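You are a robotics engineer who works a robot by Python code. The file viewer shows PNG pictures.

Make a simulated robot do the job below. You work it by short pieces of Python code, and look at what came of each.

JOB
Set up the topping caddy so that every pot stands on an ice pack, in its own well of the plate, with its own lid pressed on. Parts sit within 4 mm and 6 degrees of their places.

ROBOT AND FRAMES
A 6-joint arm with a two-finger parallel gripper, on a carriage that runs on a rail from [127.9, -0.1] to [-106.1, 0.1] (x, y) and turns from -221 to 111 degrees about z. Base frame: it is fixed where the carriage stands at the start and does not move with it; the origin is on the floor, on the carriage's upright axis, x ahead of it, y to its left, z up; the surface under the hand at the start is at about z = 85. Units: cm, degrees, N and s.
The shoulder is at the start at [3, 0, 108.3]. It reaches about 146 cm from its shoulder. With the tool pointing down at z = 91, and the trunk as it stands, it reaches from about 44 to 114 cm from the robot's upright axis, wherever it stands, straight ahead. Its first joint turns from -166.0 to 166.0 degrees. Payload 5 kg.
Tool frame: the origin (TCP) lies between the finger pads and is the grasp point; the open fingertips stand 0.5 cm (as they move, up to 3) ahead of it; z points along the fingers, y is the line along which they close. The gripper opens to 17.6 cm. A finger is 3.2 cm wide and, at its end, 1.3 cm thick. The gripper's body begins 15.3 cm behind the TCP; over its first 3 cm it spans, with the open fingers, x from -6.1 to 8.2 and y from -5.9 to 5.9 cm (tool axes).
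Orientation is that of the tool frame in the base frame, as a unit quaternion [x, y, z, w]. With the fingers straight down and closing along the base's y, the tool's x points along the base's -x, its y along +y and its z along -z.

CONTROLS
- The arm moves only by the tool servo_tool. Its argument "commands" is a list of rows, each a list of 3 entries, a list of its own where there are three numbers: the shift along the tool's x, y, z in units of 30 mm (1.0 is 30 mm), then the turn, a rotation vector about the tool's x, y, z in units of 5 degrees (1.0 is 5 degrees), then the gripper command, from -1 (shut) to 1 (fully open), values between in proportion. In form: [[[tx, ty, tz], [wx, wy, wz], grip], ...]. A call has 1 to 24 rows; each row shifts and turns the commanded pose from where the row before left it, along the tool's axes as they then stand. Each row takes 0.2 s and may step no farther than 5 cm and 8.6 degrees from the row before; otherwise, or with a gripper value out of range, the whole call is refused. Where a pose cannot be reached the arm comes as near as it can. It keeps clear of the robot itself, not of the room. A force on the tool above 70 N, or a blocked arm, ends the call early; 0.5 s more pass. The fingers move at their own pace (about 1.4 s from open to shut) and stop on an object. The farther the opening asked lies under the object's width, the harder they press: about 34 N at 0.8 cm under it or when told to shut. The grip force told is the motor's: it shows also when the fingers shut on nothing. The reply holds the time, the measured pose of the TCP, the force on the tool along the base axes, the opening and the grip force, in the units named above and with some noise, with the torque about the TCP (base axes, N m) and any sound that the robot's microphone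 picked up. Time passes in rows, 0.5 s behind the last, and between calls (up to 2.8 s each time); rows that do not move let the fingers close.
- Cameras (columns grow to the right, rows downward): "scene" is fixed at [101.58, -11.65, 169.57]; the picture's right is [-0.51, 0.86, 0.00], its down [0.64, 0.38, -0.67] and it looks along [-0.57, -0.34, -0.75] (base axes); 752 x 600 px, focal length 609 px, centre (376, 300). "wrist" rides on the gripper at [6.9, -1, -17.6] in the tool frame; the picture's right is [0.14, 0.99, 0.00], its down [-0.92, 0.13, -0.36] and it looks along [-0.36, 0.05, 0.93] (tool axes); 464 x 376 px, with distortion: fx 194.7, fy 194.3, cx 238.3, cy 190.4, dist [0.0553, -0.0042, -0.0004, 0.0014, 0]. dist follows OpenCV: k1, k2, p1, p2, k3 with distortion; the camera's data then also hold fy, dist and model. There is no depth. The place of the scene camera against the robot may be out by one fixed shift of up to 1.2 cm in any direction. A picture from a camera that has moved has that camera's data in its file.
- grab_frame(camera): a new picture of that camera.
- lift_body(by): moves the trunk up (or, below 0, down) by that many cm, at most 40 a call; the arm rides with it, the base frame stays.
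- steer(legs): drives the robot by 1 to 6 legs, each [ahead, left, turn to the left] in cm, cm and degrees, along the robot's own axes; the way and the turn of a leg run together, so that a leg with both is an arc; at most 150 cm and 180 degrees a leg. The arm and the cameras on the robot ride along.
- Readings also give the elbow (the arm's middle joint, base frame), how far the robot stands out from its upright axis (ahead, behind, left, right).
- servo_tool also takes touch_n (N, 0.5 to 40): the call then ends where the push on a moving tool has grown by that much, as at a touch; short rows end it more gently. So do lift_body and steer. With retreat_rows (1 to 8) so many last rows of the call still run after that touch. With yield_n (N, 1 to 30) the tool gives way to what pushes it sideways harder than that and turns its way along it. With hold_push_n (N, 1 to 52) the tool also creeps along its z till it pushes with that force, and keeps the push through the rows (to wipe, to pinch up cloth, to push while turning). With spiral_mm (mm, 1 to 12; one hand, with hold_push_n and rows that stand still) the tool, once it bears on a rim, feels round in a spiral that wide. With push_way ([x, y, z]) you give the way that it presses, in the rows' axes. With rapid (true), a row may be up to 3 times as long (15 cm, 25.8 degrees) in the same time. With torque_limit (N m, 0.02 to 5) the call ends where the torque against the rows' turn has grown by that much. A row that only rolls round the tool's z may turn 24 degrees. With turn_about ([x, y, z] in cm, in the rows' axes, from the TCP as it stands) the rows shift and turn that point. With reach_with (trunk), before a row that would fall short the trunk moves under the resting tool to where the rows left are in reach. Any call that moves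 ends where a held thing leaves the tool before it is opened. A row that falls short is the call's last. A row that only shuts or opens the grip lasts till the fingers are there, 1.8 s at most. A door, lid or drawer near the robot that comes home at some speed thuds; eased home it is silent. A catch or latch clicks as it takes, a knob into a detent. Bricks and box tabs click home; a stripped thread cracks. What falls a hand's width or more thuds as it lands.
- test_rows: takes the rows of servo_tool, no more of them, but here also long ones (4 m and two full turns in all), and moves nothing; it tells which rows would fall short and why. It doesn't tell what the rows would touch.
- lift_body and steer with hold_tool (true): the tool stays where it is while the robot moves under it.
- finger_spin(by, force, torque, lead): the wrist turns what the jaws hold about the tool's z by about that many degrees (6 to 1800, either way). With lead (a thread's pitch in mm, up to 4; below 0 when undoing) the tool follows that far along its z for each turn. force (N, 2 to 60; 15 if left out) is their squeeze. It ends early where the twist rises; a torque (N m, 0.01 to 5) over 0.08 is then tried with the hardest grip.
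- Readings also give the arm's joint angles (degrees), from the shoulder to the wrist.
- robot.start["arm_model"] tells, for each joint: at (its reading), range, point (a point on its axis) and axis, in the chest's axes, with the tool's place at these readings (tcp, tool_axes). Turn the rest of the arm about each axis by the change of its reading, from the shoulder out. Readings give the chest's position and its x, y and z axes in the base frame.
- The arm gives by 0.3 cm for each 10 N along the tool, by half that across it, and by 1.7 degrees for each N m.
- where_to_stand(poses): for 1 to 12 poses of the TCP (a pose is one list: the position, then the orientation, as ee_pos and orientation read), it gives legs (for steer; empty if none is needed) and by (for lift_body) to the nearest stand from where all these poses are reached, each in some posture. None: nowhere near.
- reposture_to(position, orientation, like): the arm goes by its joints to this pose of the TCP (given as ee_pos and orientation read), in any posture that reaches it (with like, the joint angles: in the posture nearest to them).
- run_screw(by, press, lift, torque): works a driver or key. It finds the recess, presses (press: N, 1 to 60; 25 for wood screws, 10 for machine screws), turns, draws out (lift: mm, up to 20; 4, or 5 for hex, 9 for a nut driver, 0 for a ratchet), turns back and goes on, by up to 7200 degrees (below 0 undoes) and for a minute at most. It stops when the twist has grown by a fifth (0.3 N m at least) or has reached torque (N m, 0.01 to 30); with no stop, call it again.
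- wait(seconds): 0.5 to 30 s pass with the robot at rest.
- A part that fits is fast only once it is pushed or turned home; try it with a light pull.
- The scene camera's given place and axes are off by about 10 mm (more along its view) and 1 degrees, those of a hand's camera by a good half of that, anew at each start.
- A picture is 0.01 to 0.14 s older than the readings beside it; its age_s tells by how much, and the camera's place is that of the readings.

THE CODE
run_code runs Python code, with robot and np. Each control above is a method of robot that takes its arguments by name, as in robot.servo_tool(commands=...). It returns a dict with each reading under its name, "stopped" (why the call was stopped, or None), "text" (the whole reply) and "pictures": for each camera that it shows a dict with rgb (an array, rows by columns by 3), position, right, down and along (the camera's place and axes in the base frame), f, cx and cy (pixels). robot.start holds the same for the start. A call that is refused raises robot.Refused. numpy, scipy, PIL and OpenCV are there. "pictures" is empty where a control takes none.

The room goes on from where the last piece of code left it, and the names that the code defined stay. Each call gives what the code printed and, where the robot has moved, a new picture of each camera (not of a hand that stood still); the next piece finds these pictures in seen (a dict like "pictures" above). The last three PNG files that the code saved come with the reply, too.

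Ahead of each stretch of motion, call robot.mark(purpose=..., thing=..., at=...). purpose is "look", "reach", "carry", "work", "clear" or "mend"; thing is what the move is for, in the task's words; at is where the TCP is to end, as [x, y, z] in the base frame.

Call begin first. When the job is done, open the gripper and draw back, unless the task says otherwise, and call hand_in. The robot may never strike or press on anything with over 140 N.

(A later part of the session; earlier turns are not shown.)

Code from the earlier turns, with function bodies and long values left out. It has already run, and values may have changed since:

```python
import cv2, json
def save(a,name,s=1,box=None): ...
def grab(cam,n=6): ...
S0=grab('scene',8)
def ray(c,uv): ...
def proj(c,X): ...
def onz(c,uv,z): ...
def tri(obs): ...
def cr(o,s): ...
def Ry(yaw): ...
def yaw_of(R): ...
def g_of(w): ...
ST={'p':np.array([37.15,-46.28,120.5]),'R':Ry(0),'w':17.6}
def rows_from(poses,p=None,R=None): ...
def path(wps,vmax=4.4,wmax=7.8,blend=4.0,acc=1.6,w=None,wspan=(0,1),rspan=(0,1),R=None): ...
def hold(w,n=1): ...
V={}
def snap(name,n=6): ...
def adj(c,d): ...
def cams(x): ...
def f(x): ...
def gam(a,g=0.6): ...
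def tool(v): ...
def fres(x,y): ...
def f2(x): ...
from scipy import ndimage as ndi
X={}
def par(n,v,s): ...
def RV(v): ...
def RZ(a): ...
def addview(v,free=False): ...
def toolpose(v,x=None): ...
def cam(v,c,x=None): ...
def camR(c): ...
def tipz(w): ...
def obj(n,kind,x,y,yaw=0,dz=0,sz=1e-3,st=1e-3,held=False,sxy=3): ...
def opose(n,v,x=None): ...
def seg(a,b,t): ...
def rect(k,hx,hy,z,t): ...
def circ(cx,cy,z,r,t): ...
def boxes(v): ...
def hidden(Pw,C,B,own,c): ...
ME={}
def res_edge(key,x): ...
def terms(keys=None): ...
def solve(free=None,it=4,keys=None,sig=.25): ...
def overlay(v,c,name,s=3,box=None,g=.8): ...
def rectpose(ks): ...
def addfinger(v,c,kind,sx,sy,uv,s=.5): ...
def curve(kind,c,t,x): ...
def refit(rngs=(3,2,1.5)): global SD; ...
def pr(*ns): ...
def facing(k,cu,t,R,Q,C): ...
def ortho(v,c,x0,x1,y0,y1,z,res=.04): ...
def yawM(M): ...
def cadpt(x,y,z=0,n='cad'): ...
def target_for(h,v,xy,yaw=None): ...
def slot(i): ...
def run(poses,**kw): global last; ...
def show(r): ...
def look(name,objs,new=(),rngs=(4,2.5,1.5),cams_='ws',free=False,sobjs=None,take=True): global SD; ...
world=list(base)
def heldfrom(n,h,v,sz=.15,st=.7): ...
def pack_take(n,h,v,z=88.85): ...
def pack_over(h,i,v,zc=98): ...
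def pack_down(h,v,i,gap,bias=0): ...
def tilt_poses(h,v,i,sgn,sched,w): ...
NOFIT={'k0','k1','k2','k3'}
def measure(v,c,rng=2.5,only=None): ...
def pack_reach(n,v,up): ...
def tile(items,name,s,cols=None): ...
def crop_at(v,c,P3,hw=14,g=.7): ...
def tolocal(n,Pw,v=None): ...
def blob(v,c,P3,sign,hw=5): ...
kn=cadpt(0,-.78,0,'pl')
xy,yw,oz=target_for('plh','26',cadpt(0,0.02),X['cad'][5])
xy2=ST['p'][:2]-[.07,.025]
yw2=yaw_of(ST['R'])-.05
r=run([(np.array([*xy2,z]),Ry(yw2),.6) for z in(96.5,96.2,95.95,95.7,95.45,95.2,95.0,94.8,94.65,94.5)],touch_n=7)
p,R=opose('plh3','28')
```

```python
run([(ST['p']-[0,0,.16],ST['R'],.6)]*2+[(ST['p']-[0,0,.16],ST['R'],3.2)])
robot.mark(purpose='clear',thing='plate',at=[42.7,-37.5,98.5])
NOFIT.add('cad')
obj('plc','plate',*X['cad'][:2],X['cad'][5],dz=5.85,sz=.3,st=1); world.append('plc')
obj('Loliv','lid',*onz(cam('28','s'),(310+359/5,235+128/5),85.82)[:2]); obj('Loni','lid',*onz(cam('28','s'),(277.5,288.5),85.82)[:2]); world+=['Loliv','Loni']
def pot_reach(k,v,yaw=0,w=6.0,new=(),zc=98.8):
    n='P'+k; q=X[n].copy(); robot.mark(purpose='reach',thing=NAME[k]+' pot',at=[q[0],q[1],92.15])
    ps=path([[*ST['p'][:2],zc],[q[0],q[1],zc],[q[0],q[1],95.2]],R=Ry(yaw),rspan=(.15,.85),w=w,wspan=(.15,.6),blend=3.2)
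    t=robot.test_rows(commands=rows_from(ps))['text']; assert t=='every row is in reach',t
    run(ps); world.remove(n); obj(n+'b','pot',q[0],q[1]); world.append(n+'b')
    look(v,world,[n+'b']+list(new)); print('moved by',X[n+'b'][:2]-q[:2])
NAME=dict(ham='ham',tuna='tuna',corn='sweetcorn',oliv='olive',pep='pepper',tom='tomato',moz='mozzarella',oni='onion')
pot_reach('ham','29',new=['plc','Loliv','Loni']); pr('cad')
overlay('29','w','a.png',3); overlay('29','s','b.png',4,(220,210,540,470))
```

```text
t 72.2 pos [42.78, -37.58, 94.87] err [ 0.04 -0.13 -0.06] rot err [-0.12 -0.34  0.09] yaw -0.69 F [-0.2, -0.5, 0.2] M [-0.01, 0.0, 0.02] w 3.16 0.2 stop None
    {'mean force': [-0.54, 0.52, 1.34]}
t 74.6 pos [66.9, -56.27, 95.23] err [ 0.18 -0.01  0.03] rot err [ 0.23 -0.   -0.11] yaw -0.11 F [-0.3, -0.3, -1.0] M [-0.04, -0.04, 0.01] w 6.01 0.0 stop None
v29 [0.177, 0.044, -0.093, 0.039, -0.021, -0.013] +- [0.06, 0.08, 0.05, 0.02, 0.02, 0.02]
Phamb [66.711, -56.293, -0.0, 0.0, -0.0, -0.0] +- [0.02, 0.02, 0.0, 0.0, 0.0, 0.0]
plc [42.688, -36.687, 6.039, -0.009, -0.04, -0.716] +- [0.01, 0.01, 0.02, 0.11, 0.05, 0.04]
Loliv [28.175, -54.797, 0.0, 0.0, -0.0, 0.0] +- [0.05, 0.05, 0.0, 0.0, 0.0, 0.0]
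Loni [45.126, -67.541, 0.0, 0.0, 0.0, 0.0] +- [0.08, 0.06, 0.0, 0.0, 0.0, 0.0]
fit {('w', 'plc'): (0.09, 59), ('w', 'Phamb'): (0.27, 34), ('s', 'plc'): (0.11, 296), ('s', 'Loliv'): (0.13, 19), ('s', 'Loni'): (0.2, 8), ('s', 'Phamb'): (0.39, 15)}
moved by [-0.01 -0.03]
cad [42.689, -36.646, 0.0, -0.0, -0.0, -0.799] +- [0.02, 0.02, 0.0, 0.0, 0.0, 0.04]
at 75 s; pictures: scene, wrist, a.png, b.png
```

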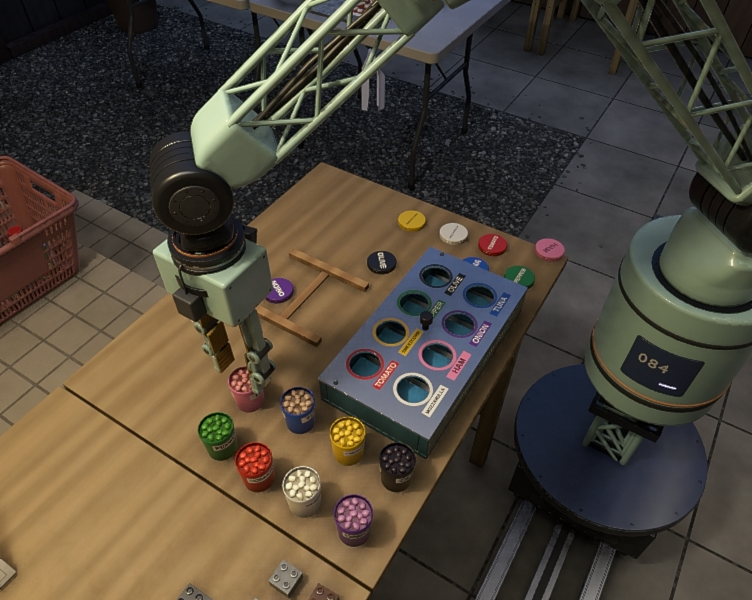

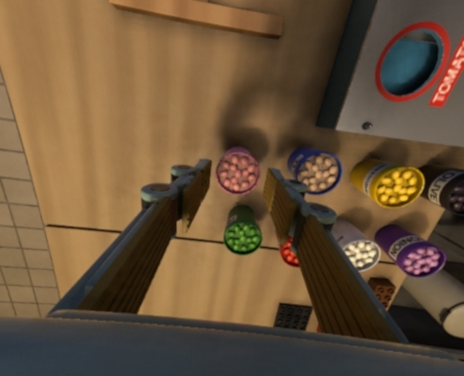

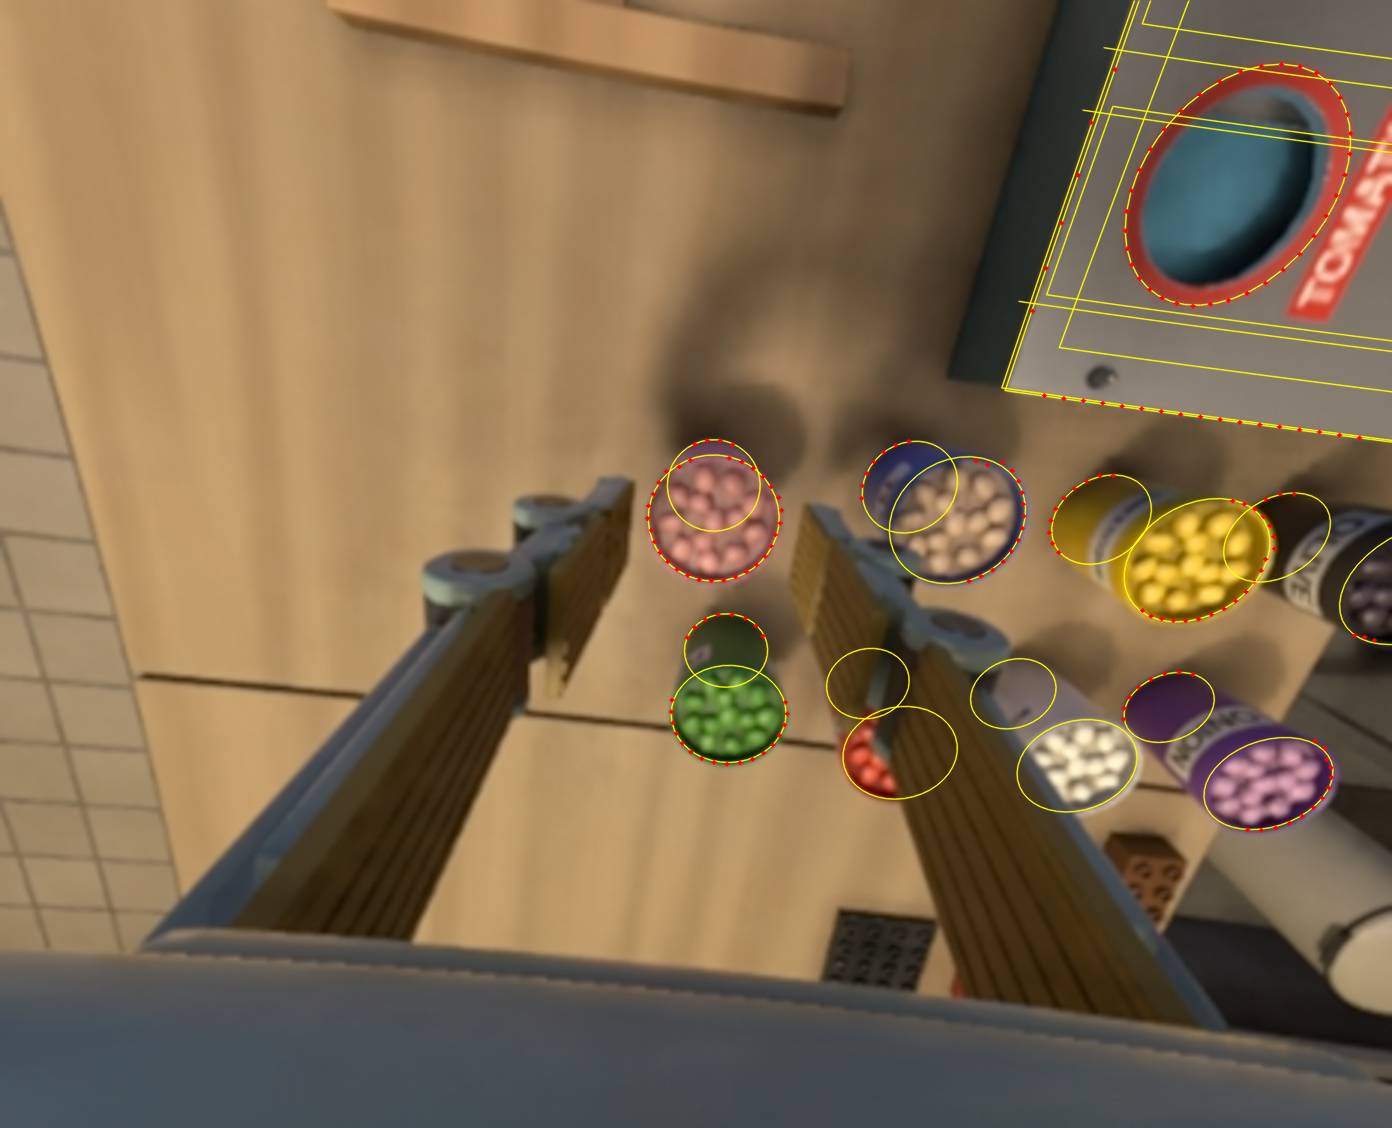

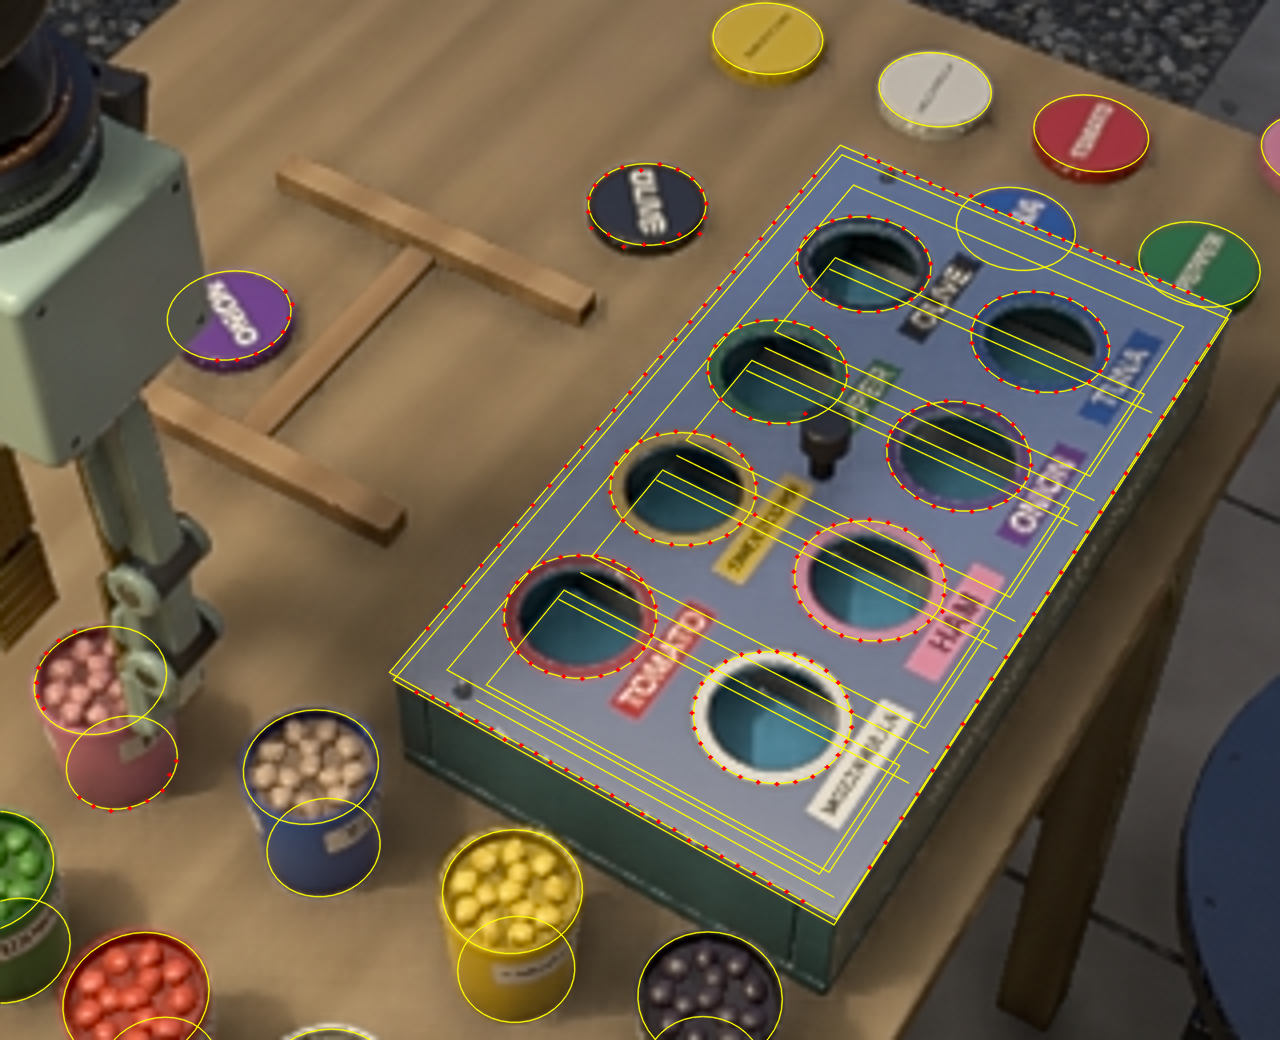

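```python
def radial(v,c,P3,r0=1.9,r1=3.3,a0=0,a1=360):
    rs=np.arange(r0,r1,.02); an=np.radians(np.arange(a0,a1,4)); G=np.array([[P3[0]+r*np.cos(a),P3[1]+r*np.sin(a),P3[2]] for a in an for r in rs])
    uv=proj(cam(v,c),G).reshape(len(an),len(rs),2).astype(np.float32)-.5
    return rs,cv2.remap(V[v][c]['rgb'].astype(np.float32),uv[...,0],uv[...,1],cv2.INTER_CUBIC)
its=[]
for i,s in((0,-1),(1,1),(0,1),(1,-1)):
    c0=cadpt((i-1.5)*7.816,-.8+s*4.406,0,'pl'); im=ortho('24','w',c0[0]-3.5,c0[0]+3.5,c0[1]-3.5,c0[1]+3.5,c0[2],.02); im=gam(np.clip(im,0,255),.7).copy()
    for r in(2.5,): 
        for a in range(0,360,15): cv2.circle(im,(int(175+r*50*np.cos(np.radians(a))),int(175+r*50*np.sin(np.radians(a)))),1,(255,255,0),-1)
    its.append(im)
tile(its,'a.png',1.,4)
tile([crop_at('28','s',np.r_[X['Pmoz'][:2],88.3],32)[0],crop_at('28','s',np.r_[X['Pcorn'][:2],88.3],32)[0],crop_at('22','w',np.r_[X['Pcorn'][:2],88.3],45)[0][10:74,10:74]],'b.png',7)
tile([crop_at('17','w',np.r_[X['Pmoz'][:2],88.3],50)[0],crop_at('29','w',np.r_[X['Pcorn'][:2],88.3],50)[0]],'c.png',7)
```

```text
at 75 s; pictures: a.png, b.png, c.png
```

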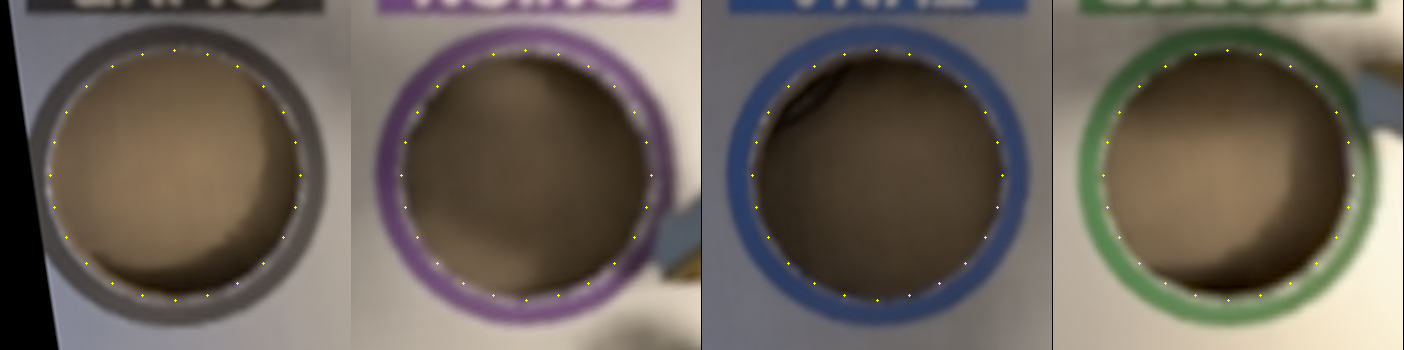

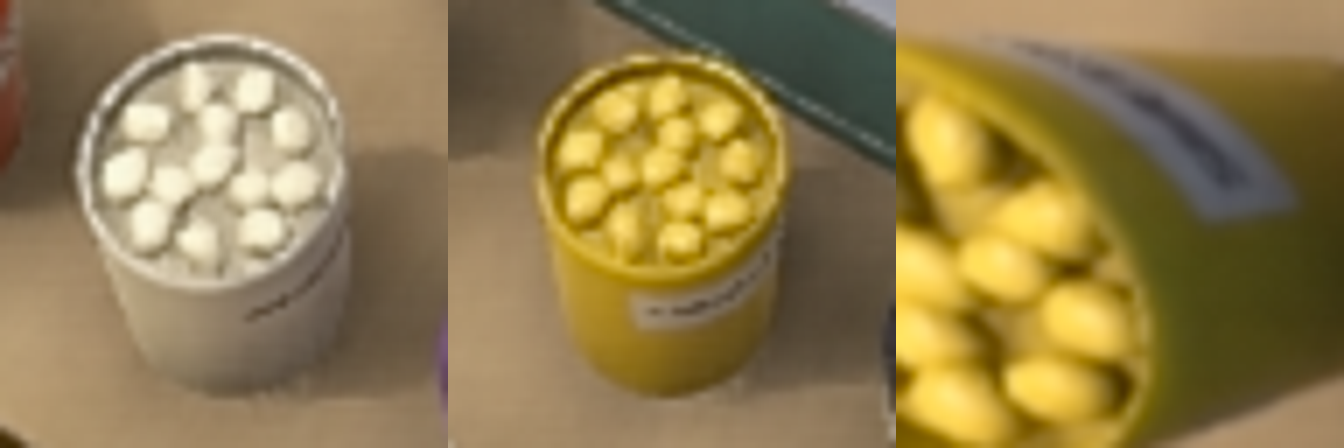

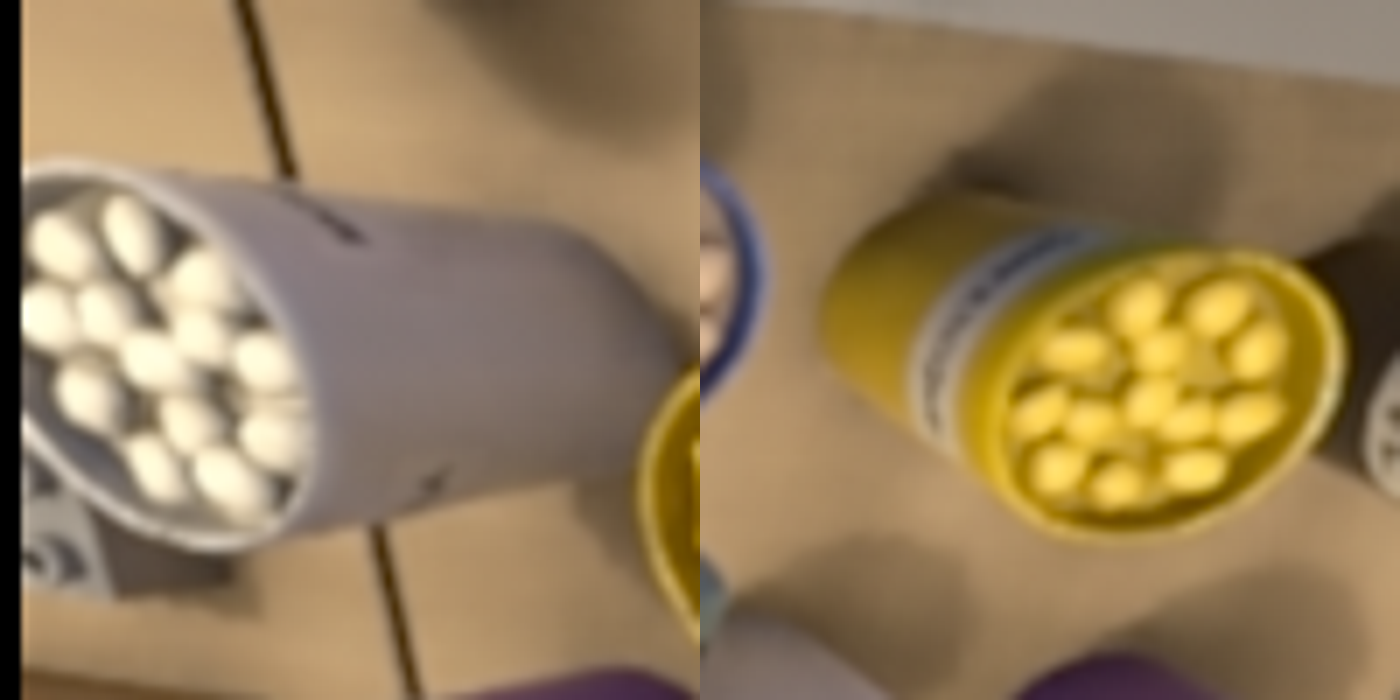

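```python
WELL=dict(oliv=(0,-1),pep=(1,-1),corn=(2,-1),tom=(3,-1),tuna=(0,1),oni=(1,1),ham=(2,1),moz=(3,1))
def well(k):
    i,s=WELL[k]; D=X['Dplate']; return cadpt((i-1.5)*D[3],D[5]+s*D[4],0,'plc')
def bias(v):
    p,R=toolpose(v); return p-V[v]['cmd']['p']
def pot_take(k,vprev,v):
    n='P'+k+'b'; q=X[n].copy(); b=bias(vprev)
    run(path([[q[0]-b[0],q[1]-b[1],92.25]],acc=1.0))
    world.remove(n); obj(n+'c','pot',q[0],q[1]); look(v,world+[n+'c'],[n+'c'])
    ks=[a for a in ME if a[0]==v and a[2]==n+'c' and a[1]=='w']; assert ks and np.abs(X[n+'c']-q).max()<.3 and all(np.median(np.abs(res_edge(a,X)))<.7 for a in ks)
    r=run(hold(4.65,2)); assert 4.8<r['grip_width']<5.5
    heldfrom(n+'c','H'+k,v,sz=.1,st=1.5)
def pot_over(k,v,zc=102.5):
    h='H'+k; c=well(k); yw=-.7; xy=c[:2]-(RZ(yw)@X[h][:3])[:2]-[.07,-.02]
    robot.mark(purpose='carry',thing=NAME[k]+' pot',at=[*xy,94.8])
    ps=path([[*ST['p'][:2],zc],[*xy,zc],[*xy,99.2]],R=Ry(yw),rspan=(.25,.85),blend=3.0,vmax=3.8,acc=1.2)
    t=robot.test_rows(commands=rows_from(ps))['text']; assert t=='every row is in reach',t
    run(ps); look(v,world+[h],[h]); p,R=opose(h,v); print('foot-well',p-c,'top-well',p+R@[0,0,5.8]-c)
pot_take('ham','29','30'); pot_over('ham','31')
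overlay('31','w','a.png',5,(130,70,350,280)); overlay('31','s','b.png',6,(350,260,520,420))
```

```text
t 75.6 pos [66.62, -56.43, 92.25] err [-0.   -0.16  0.  ] rot err [ 0.11 -0.11 -0.11] yaw -0.11 F [-0.1, 0.9, 0.8] M [0.02, 0.0, 0.01] w 6.01 0.0 stop None
v30 [0.046, -0.039, -0.064, 0.09, -0.049, -0.072] +- [0.06, 0.08, 0.05, 0.02, 0.01, 0.02]
Phambc [66.709, -56.321, -0.0, 0.0, -0.0, -0.0] +- [0.02, 0.02, 0.0, 0.0, 0.0, 0.0]
fit {('w', 'Ptuna'): (0.44, 24), ('w', 'Pcorn'): (0.41, 32), ('w', 'Poni'): (0.4, 14), ('w', 'Phambc'): (0.26, 37), ('s', 'Phambc'): (0.55, 13)}
t 76.5 pos [66.62, -56.43, 92.26] err [-0.   -0.16  0.01] rot err [ 0.11 -0.11 -0.11] yaw -0.11 F [-0.9, 0.8, -0.1] M [-0.04, 0.01, 0.01] w 5.14 12.6 stop None
    {'mean force': [-0.03, -0.38, 0.24]}
t 79.8 pos [46.46, -33.11, 99.19] err [-0.13  0.02 -0.01] rot err [ 0.11 -0.    0.13] yaw -0.57 F [-0.6, -0.8, -0.3] M [-0.02, 0.01, 0.04] w 5.14 13.0 stop None
v31 [0.096, 0.134, 0.017, 0.001, 0.008, -0.047] +- [0.04, 0.06, 0.03, 0.01, 0.01, 0.01]
Hham [0.049, 0.057, -7.238, 0.791, -0.012, -0.0] +- [0.03, 0.05, 0.04, 0.59, 0.42, 0.0]
fit {('w', 'Hham'): (0.18, 28), ('s', 'Hham'): (0.38, 14)}
foot-well [-0.06  0.08  0.87] top-well [-0.05 -0.01  6.67]
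at 80 s; pictures: scene, wrist, a.png, b.png
```

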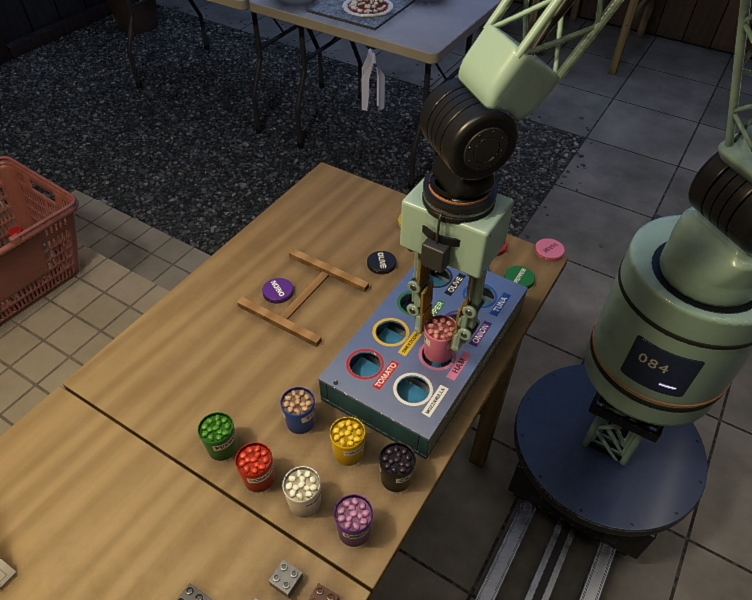

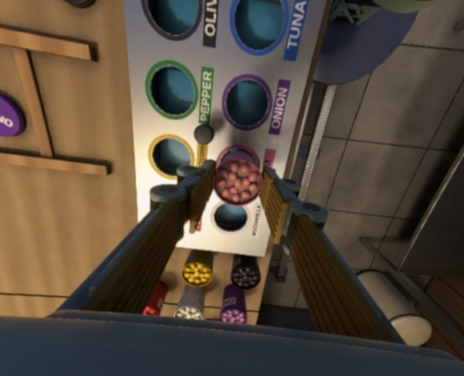

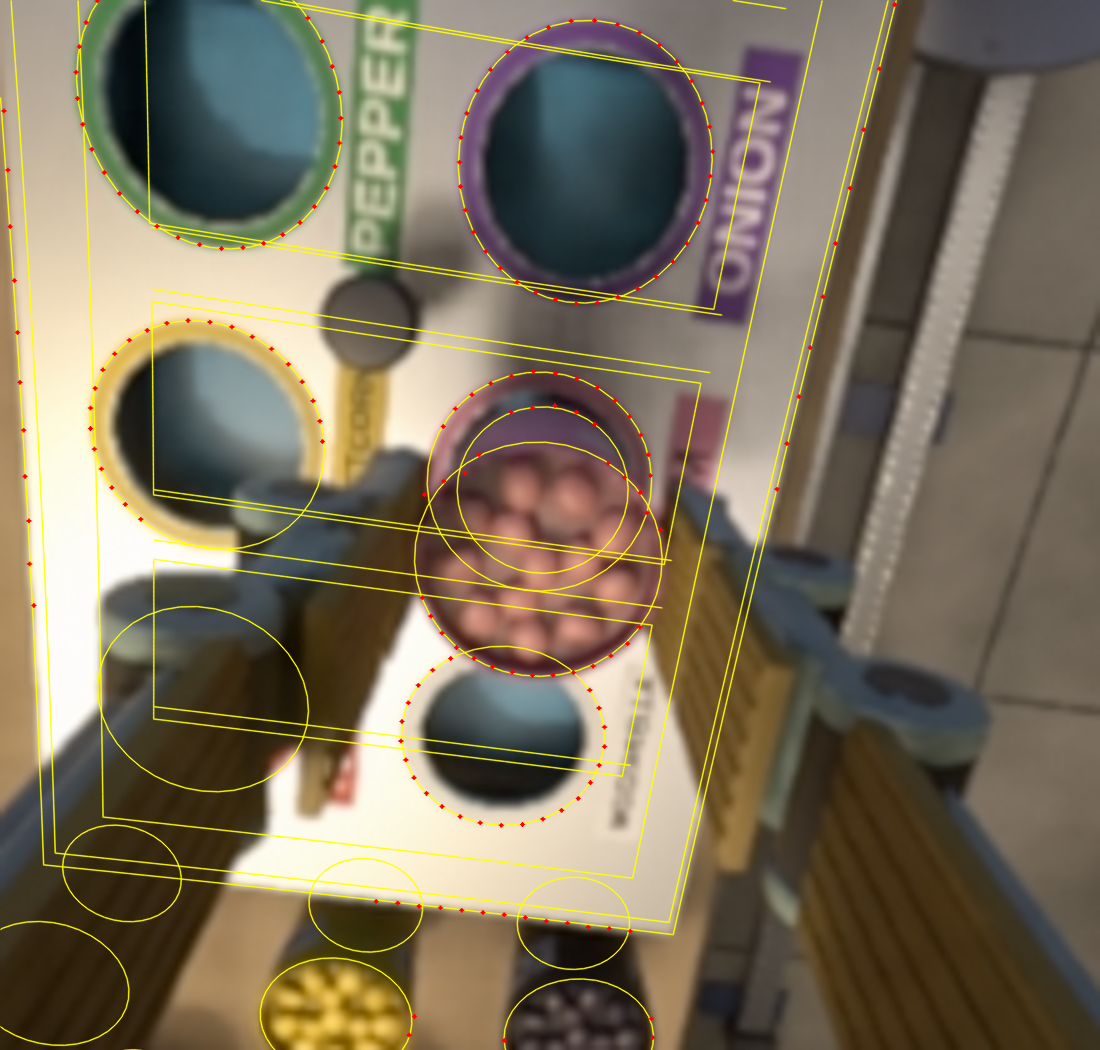

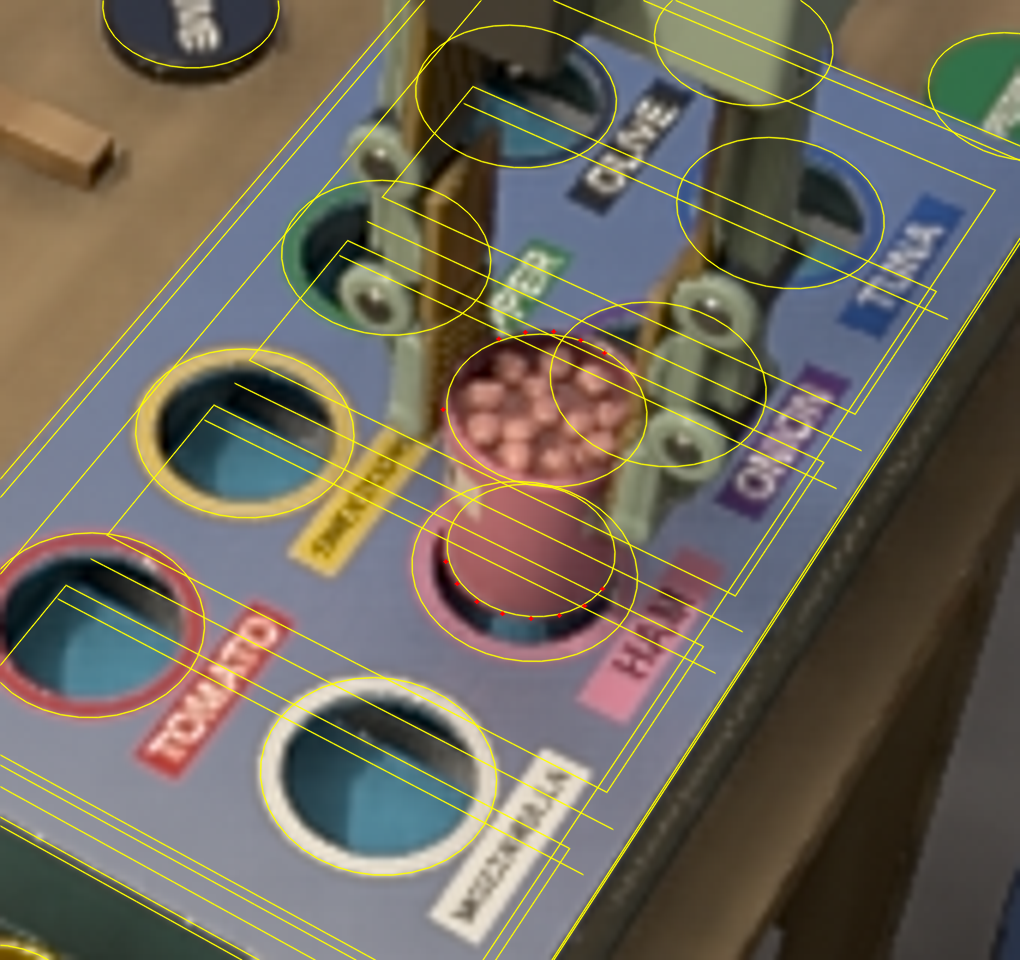

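```python
def pot_down(k,v,v2):
    h='H'+k; p,R=opose(h,v); c=well(k); m=p+R@[0,0,2.9]; xy=ST['p'][:2]+(c-m)[:2]; zf=ST['p'][2]-(p[2]-87.57); print('aim',xy,zf)
    r=run([(np.array([*xy,z]),ST['R'],ST['w']) for z in(98.6,97.6,96.6,95.7,zf+.35,zf+.1,zf-.1,zf-.25)],touch_n=4)
    look(v2,world+[h],free=bool(r['stopped']),cams_='w'); p,R=opose(h,v2); print('foot-well',(p-c)[:2],'foot z',p[2]); return p[2]
zf=pot_down('ham','31','32')
save(gam(V['32']['s']['rgb'],.7),'b.png',6,(350,260,520,420))
```

```text
aim [ 46.64 -33.16] 94.85682222460315
t 82.2 pos [46.73, -33.08, 95.23] err [0.09 0.08 0.  ] rot err [-0.   -0.11  0.13] yaw -0.57 F [-0.8, 0.8, 0.3] M [0.01, -0.02, 0.03] w 5.14 12.8 stop stopped in row 7: the force on the tool changed by as much as was asked; the commanded pose now lies on the row's line, as far along as the tool got
v32 [-0.037, 0.134, -0.052, -0.044, -0.059, -0.012] +- [0.1, 0.06, 0.03, 0.01, 0.01, 0.01]
fit {}
foot-well [0.08 0.04] foot z 87.9751874200815
at 82 s; pictures: scene, wrist, b.png
```

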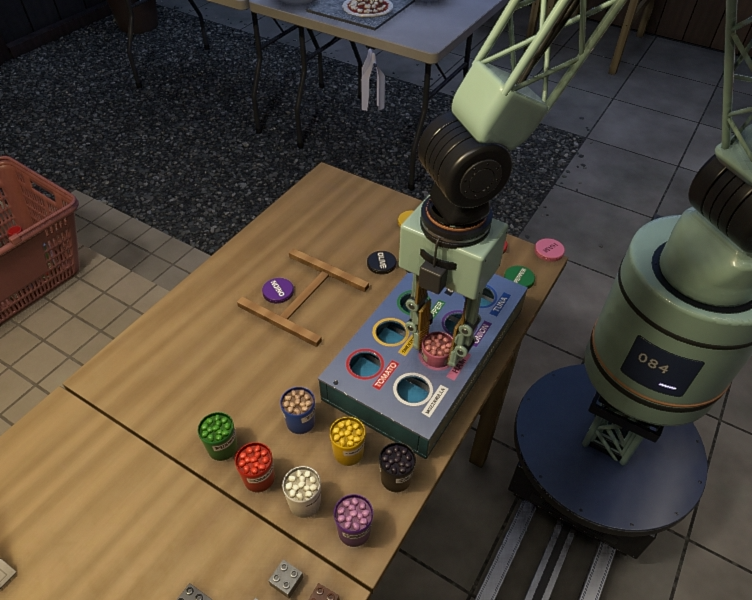

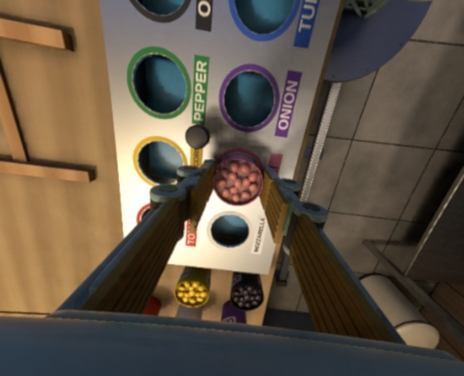

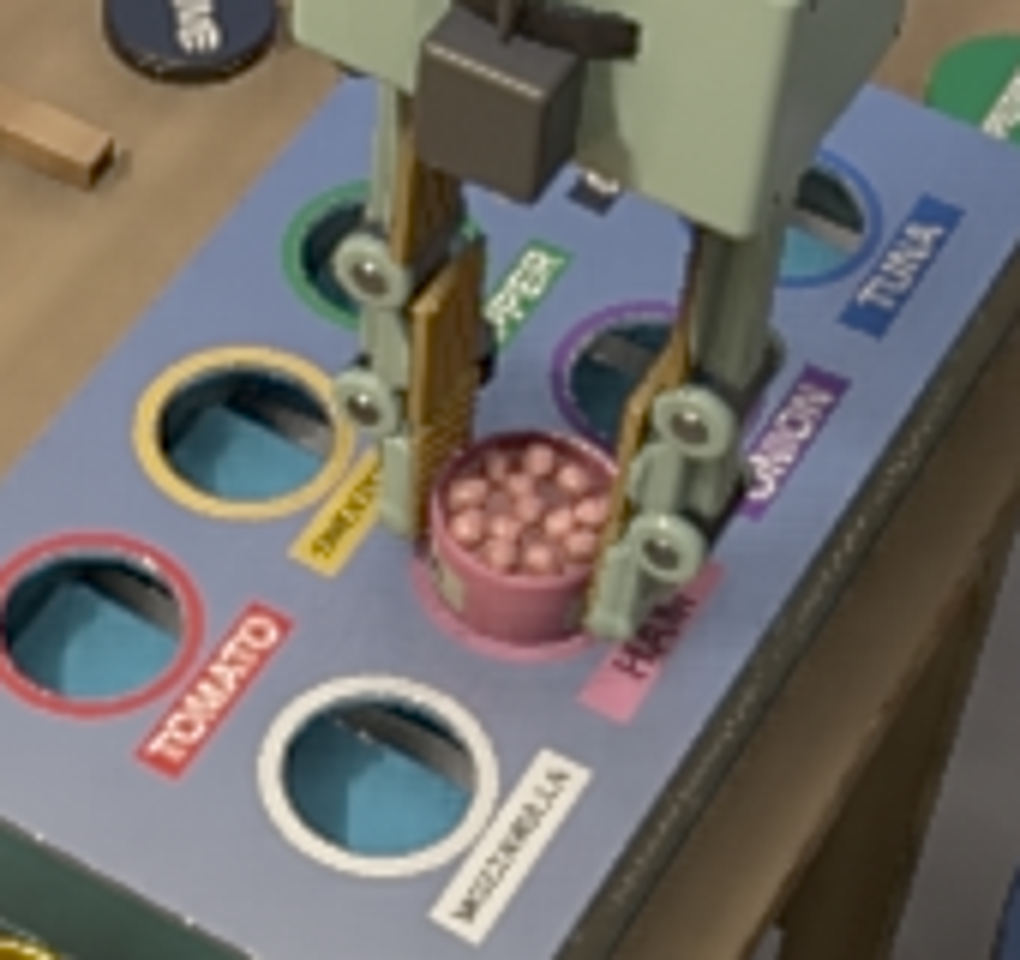

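```python
robot.mark(purpose='clear',thing='ham pot',at=[46.6,-33.2,98.8])
r=run(hold(5.9,2)); snap('33')
def shift(a,b,c,P3,hw):
    A,o=crop_at(a,c,P3,hw,1); uv=o; im=cv2.copyMakeBorder(V[b][c]['rgb'],60,60,60,60,cv2.BORDER_CONSTANT); B=im[o[1]+60:o[1]+60+2*hw,o[0]+60:o[0]+60+2*hw]
    M=np.eye(2,3,dtype=np.float32); cc,M=cv2.findTransformECC(A.mean(2).astype(np.float32),B.mean(2).astype(np.float32),M,cv2.MOTION_TRANSLATION,(3,100,1e-6),None,1); return M[:,2].copy(),cc
top=well('ham')+[0,0,2.5]
for c,hw in(('w',14),('s',8)):
    print(c,shift('32','33',c,top,hw),'per cm down',proj(cam('32',c),top-[0,0,1])-proj(cam('32',c),top))
print('plate',shift('32','33','w',well('oni'),30))
tile([crop_at('32','s',top,30)[0],gam(V['33']['s']['rgb'],.7)[tuple(slice(a,a+60) for a in crop_at('32','s',top,30)[1][::-1])]],'a.png',9)
```

```text
t 83.2 pos [46.73, -33.08, 95.23] err [0.09 0.08 0.  ] rot err [ 0.11 -0.    0.13] yaw -0.57 F [-0.2, 0.2, 0.2] M [-0.01, -0.03, 0.0] w 5.92 0.1 stop None
    {'mean force': [-0.16, 0.12, -0.04]}
w (array([-0.03, -0.05], dtype=float32), 0.9785319460875724) per cm down [[ 0.04 -2.93]]
s (array([-0.05,  0.02], dtype=float32), 0.9649411211999466) per cm down [[-0.53  3.89]]
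plate (array([-0.08, -0.02], dtype=float32), 0.9876823653266545)
at 83 s; pictures: scene, wrist, a.png
```

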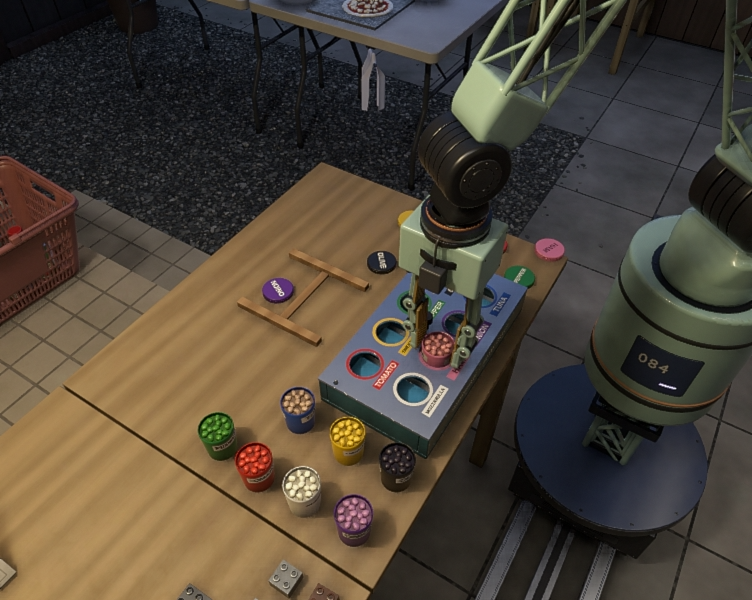

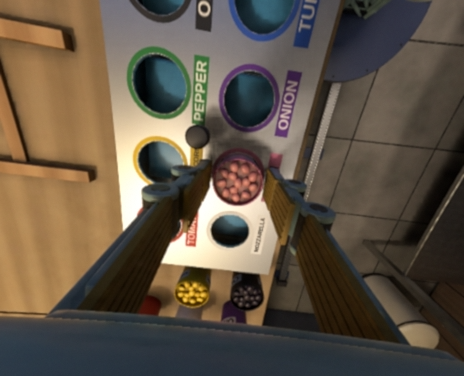

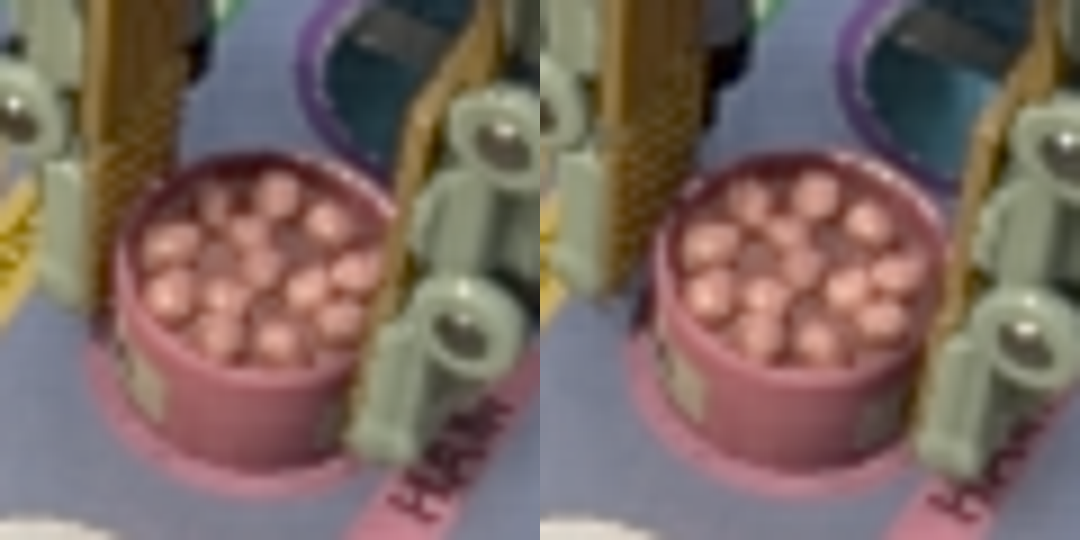

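```python
rows_=[]
for v,c,y0,y1 in(('0','s',-70,-45),('14','w',-67,-63),('19','w',-80,-76),('29','w',-76,-67),('31','w',-70,-56),('16','w',-52,-49),('16','w',-43,-41.5)):
    out=[]
    for z in(84.5,85.0):
        if v in('14','19'): yy=(y0+4.5,y1+1.5) if v=='14' else (-75,-73.5)
        else: yy=(y0,y1)
        im=ortho(v,c,78,83,yy[0],yy[1],z,.02).mean(2); pf=np.median(im,0); d=ndi.gaussian_filter1d(pf,25)-ndi.gaussian_filter1d(pf,4); out.append(78+.02*np.argmax(d))
    print(v,c,yy,np.round(out,2),cam(v,c)['position'])
its=[gam(np.clip(ortho('0','s',60,84,-72,-58,85,.03),0,255),.8)]
tile(its,'a.png',1)
# pack side height from the scene picture
p,R=opose('i4',None); zs=np.arange(84,87.3,.02); G=np.array([p+R@[8.0,y,0]+[0,0,z-85] for y in np.linspace(-2,2,20) for z in zs]); uv=proj(cam('0','s'),G).reshape(20,-1,2).astype(np.float32)-.5
pf=cv2.remap(S0['rgb'].astype(np.float32),uv[...,0],uv[...,1],cv2.INTER_CUBIC).mean(0)
for z,q in list(zip(zs,pf))[::5]: print(round(z,2),q.round(0),round(q[2]-q[0]))
```

```text
0 s (-70, -45) [80.88 81.  ] [102.88 -10.74 169.27]
14 w (-62.5, -61.5) [81.24 80.9 ] [ 65.77 -67.15 109.3 ]
19 w (-75, -73.5) [81.16 80.84] [ 65.68 -77.24 109.24]
29 w (-76, -67) [81.26 78.46] [ 60.37 -57.14 112.69]
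31 w (-70, -56) [78.92 78.96] [ 40.13 -33.89 116.67]
16 w (-52, -49) [80.68 80.76] [ 55.14 -43.31 113.13]
16 w (-43, -41.5) [81.22 80.76] [ 55.14 -43.31 113.13]
84.0 [130. 102.  67.] -64
84.1 [130. 102.  66.] -63
84.2 [129. 101.  67.] -63
84.3 [129. 101.  67.] -62
84.4 [129. 102.  68.] -61
84.5 [128. 102.  69.] -60
84.6 [128. 102.  70.] -58
84.7 [127. 103.  72.] -55
84.8 [126. 103.  73.] -52
84.9 [124. 103.  75.] -49
85.0 [120. 102.  76.] -45
85.1 [115. 100.  75.] -40
85.2 [108.  96.  74.] -35
85.3 [100.  92.  71.] -29
85.4 [92. 87. 69.] -23
85.5 [85. 83. 67.] -18
85.6 [77. 80. 66.] -12
85.7 [72. 78. 66.] -6
85.8 [68. 78. 67.] -1
85.9 [65. 78. 69.] 5
86.0 [62. 79. 72.] 10
86.1 [60. 80. 74.] 15
86.2 [58. 82. 77.] 20
86.3 [57. 85. 81.] 25
86.4 [57. 89. 87.] 30
86.5 [59. 94. 94.] 35
86.6 [ 63. 103. 103.] 40
86.7 [ 69. 112. 115.] 45
86.8 [ 76. 123. 126.] 50
86.9 [ 83. 134. 139.] 56
87.0 [ 90. 144. 150.] 60
87.1 [ 96. 153. 161.] 65
87.2 [102. 162. 171.] 68
at 83 s; pictures: a.png
```

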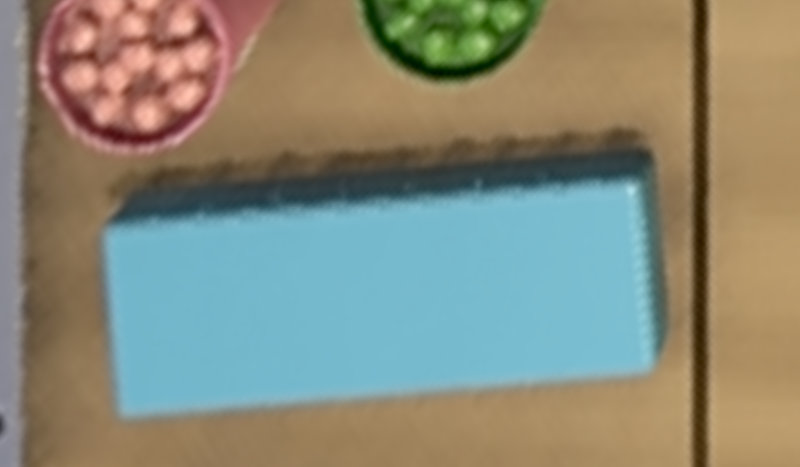

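```python
def placed(k):
    obj('W'+k,'pot',*well(k)[:2],dz=2.95,sz=.15,sxy=.1); world.append('W'+k)
def pot_down(k,v,v2):
    h='H'+k; p,R=opose(h,v); c=well(k); m=p+R@[0,0,2.9]; xy=ST['p'][:2]+(c-m)[:2]; zf=ST['p'][2]-(p[2]-87.95); print('aim',xy,zf)
    assert np.linalg.norm((c-m)[:2])<.5
    r=run([(np.array([*xy,z]),ST['R'],ST['w']) for z in(98.6,97.6,96.6,95.8,zf+.2,zf)],touch_n=5)
    look(v2,world+[h],free=bool(r['stopped']),cams_='w'); p,R=opose(h,v2); print('foot-well',(p-c)[:2],'foot z',p[2]); return p[2]
def pot_release(k):
    robot.mark(purpose='clear',thing=NAME[k]+' pot',at=[*ST['p'][:2],98.8]); run(hold(5.9,1)); placed(k)
placed('ham')
pot_reach('tuna','34',new=['Wham']); pot_take('tuna','34','35'); pot_over('tuna','36'); zf=pot_down('tuna','36','37')
save(gam(V['37']['s']['rgb'],.7),'b.png',5,(330,220,550,430))
```

```text
t 85.5 pos [65.53, -46.82, 95.14] err [-0.02  0.17 -0.06] rot err [ 0.23  0.11 -0.  ] yaw 0.00 F [-0.6, -0.9, -0.1] M [-0.04, 0.0, -0.01] w 6.0 0.0 stop None
v34 [0.103, 0.082, -0.085, 0.084, 0.043, -0.063] +- [0.07, 0.07, 0.04, 0.01, 0.01, 0.02]
Ptunab [65.597, -47.019, 0.0, 0.0, 0.0, 0.0] +- [0.02, 0.02, 0.0, 0.0, 0.0, 0.0]
Wham [46.678, -33.152, 2.895, 0.0, 0.0, -0.0] +- [0.08, 0.04, 0.1, 0.0, 0.0, 0.0]
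fit {('w', 'Ptunab'): (0.13, 34), ('s', 'Wham'): (0.21, 13), ('s', 'Ptunab'): (0.26, 17)}
moved by [ 0.05 -0.03]
t 86.5 pos [65.65, -47.04, 92.15] err [ 0.14  0.07 -0.1 ] rot err [ 0.11  0.   -0.  ] yaw 0.00 F [0.0, 0.1, 0.1] M [-0.01, -0.04, 0.0] w 6.0 0.1 stop None
v35 [0.025, -0.002, -0.073, 0.081, 0.012, -0.102] +- [0.06, 0.07, 0.04, 0.01, 0.01, 0.02]
Ptunabc [65.581, -47.029, 0.0, 0.0, 0.0, 0.0] +- [0.02, 0.02, 0.0, 0.0, 0.0, 0.0]
fit {('w', 'Pcorn'): (0.39, 17), ('w', 'Ptunabc'): (0.23, 36), ('s', 'Ptunabc'): (0.2, 14)}
t 87.2 pos [65.68, -47.0, 92.2] err [ 0.17  0.11 -0.05] rot err [ 0.11  0.   -0.  ] yaw 0.00 F [-0.4, -0.5, -0.3] M [0.02, -0.01, 0.02] w 5.05 12.3 stop None
    {'mean force': [0.06, 0.13, -0.06]}
t 90.9 pos [31.0, -32.9, 99.03] err [ 0.    0.05 -0.17] rot err [0.   0.11 0.24] yaw -0.46 F [0.2, -0.2, -1.1] M [-0.03, -0.03, -0.01] w 5.05 11.5 stop None
v36 [0.056, 0.103, 0.087, -0.037, -0.017, -0.11] +- [0.04, 0.04, 0.02, 0.01, 0.01, 0.02]
Htuna [-0.058, -0.008, -7.151, -0.155, 0.347, 0.0] +- [0.03, 0.06, 0.04, 0.72, 0.48, 0.0]
fit {('w', 'Loliv'): (0.47, 33), ('w', 'Wham'): (0.56, 14), ('w', 'Htuna'): (0.13, 28), ('s', 'Htuna'): (0.36, 14)}
foot-well [-0.12 -0.02  0.85] top-well [-0.07 -0.01  6.65]
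aim [ 31.09 -32.93] 95.27450740813234
t 93.0 pos [31.25, -32.92, 95.27] err [ 0.16  0.01 -0.  ] rot err [0.   0.   0.24] yaw -0.46 F [-0.8, 0.0, -1.1] M [0.05, -0.02, 0.0] w 5.05 12.0 stop None
v37 [-0.024, 0.022, 0.036, -0.003, -0.043, -0.02] +- [0.04, 0.05, 0.03, 0.01, 0.01, 0.01]
fit {('w', 'Loliv'): (0.64, 36), ('w', 'Wham'): (0.77, 16)}
foot-well [ 0.07 -0.03] foot z 88.09328475752625
at 93 s; pictures: scene, wrist, b.png
```

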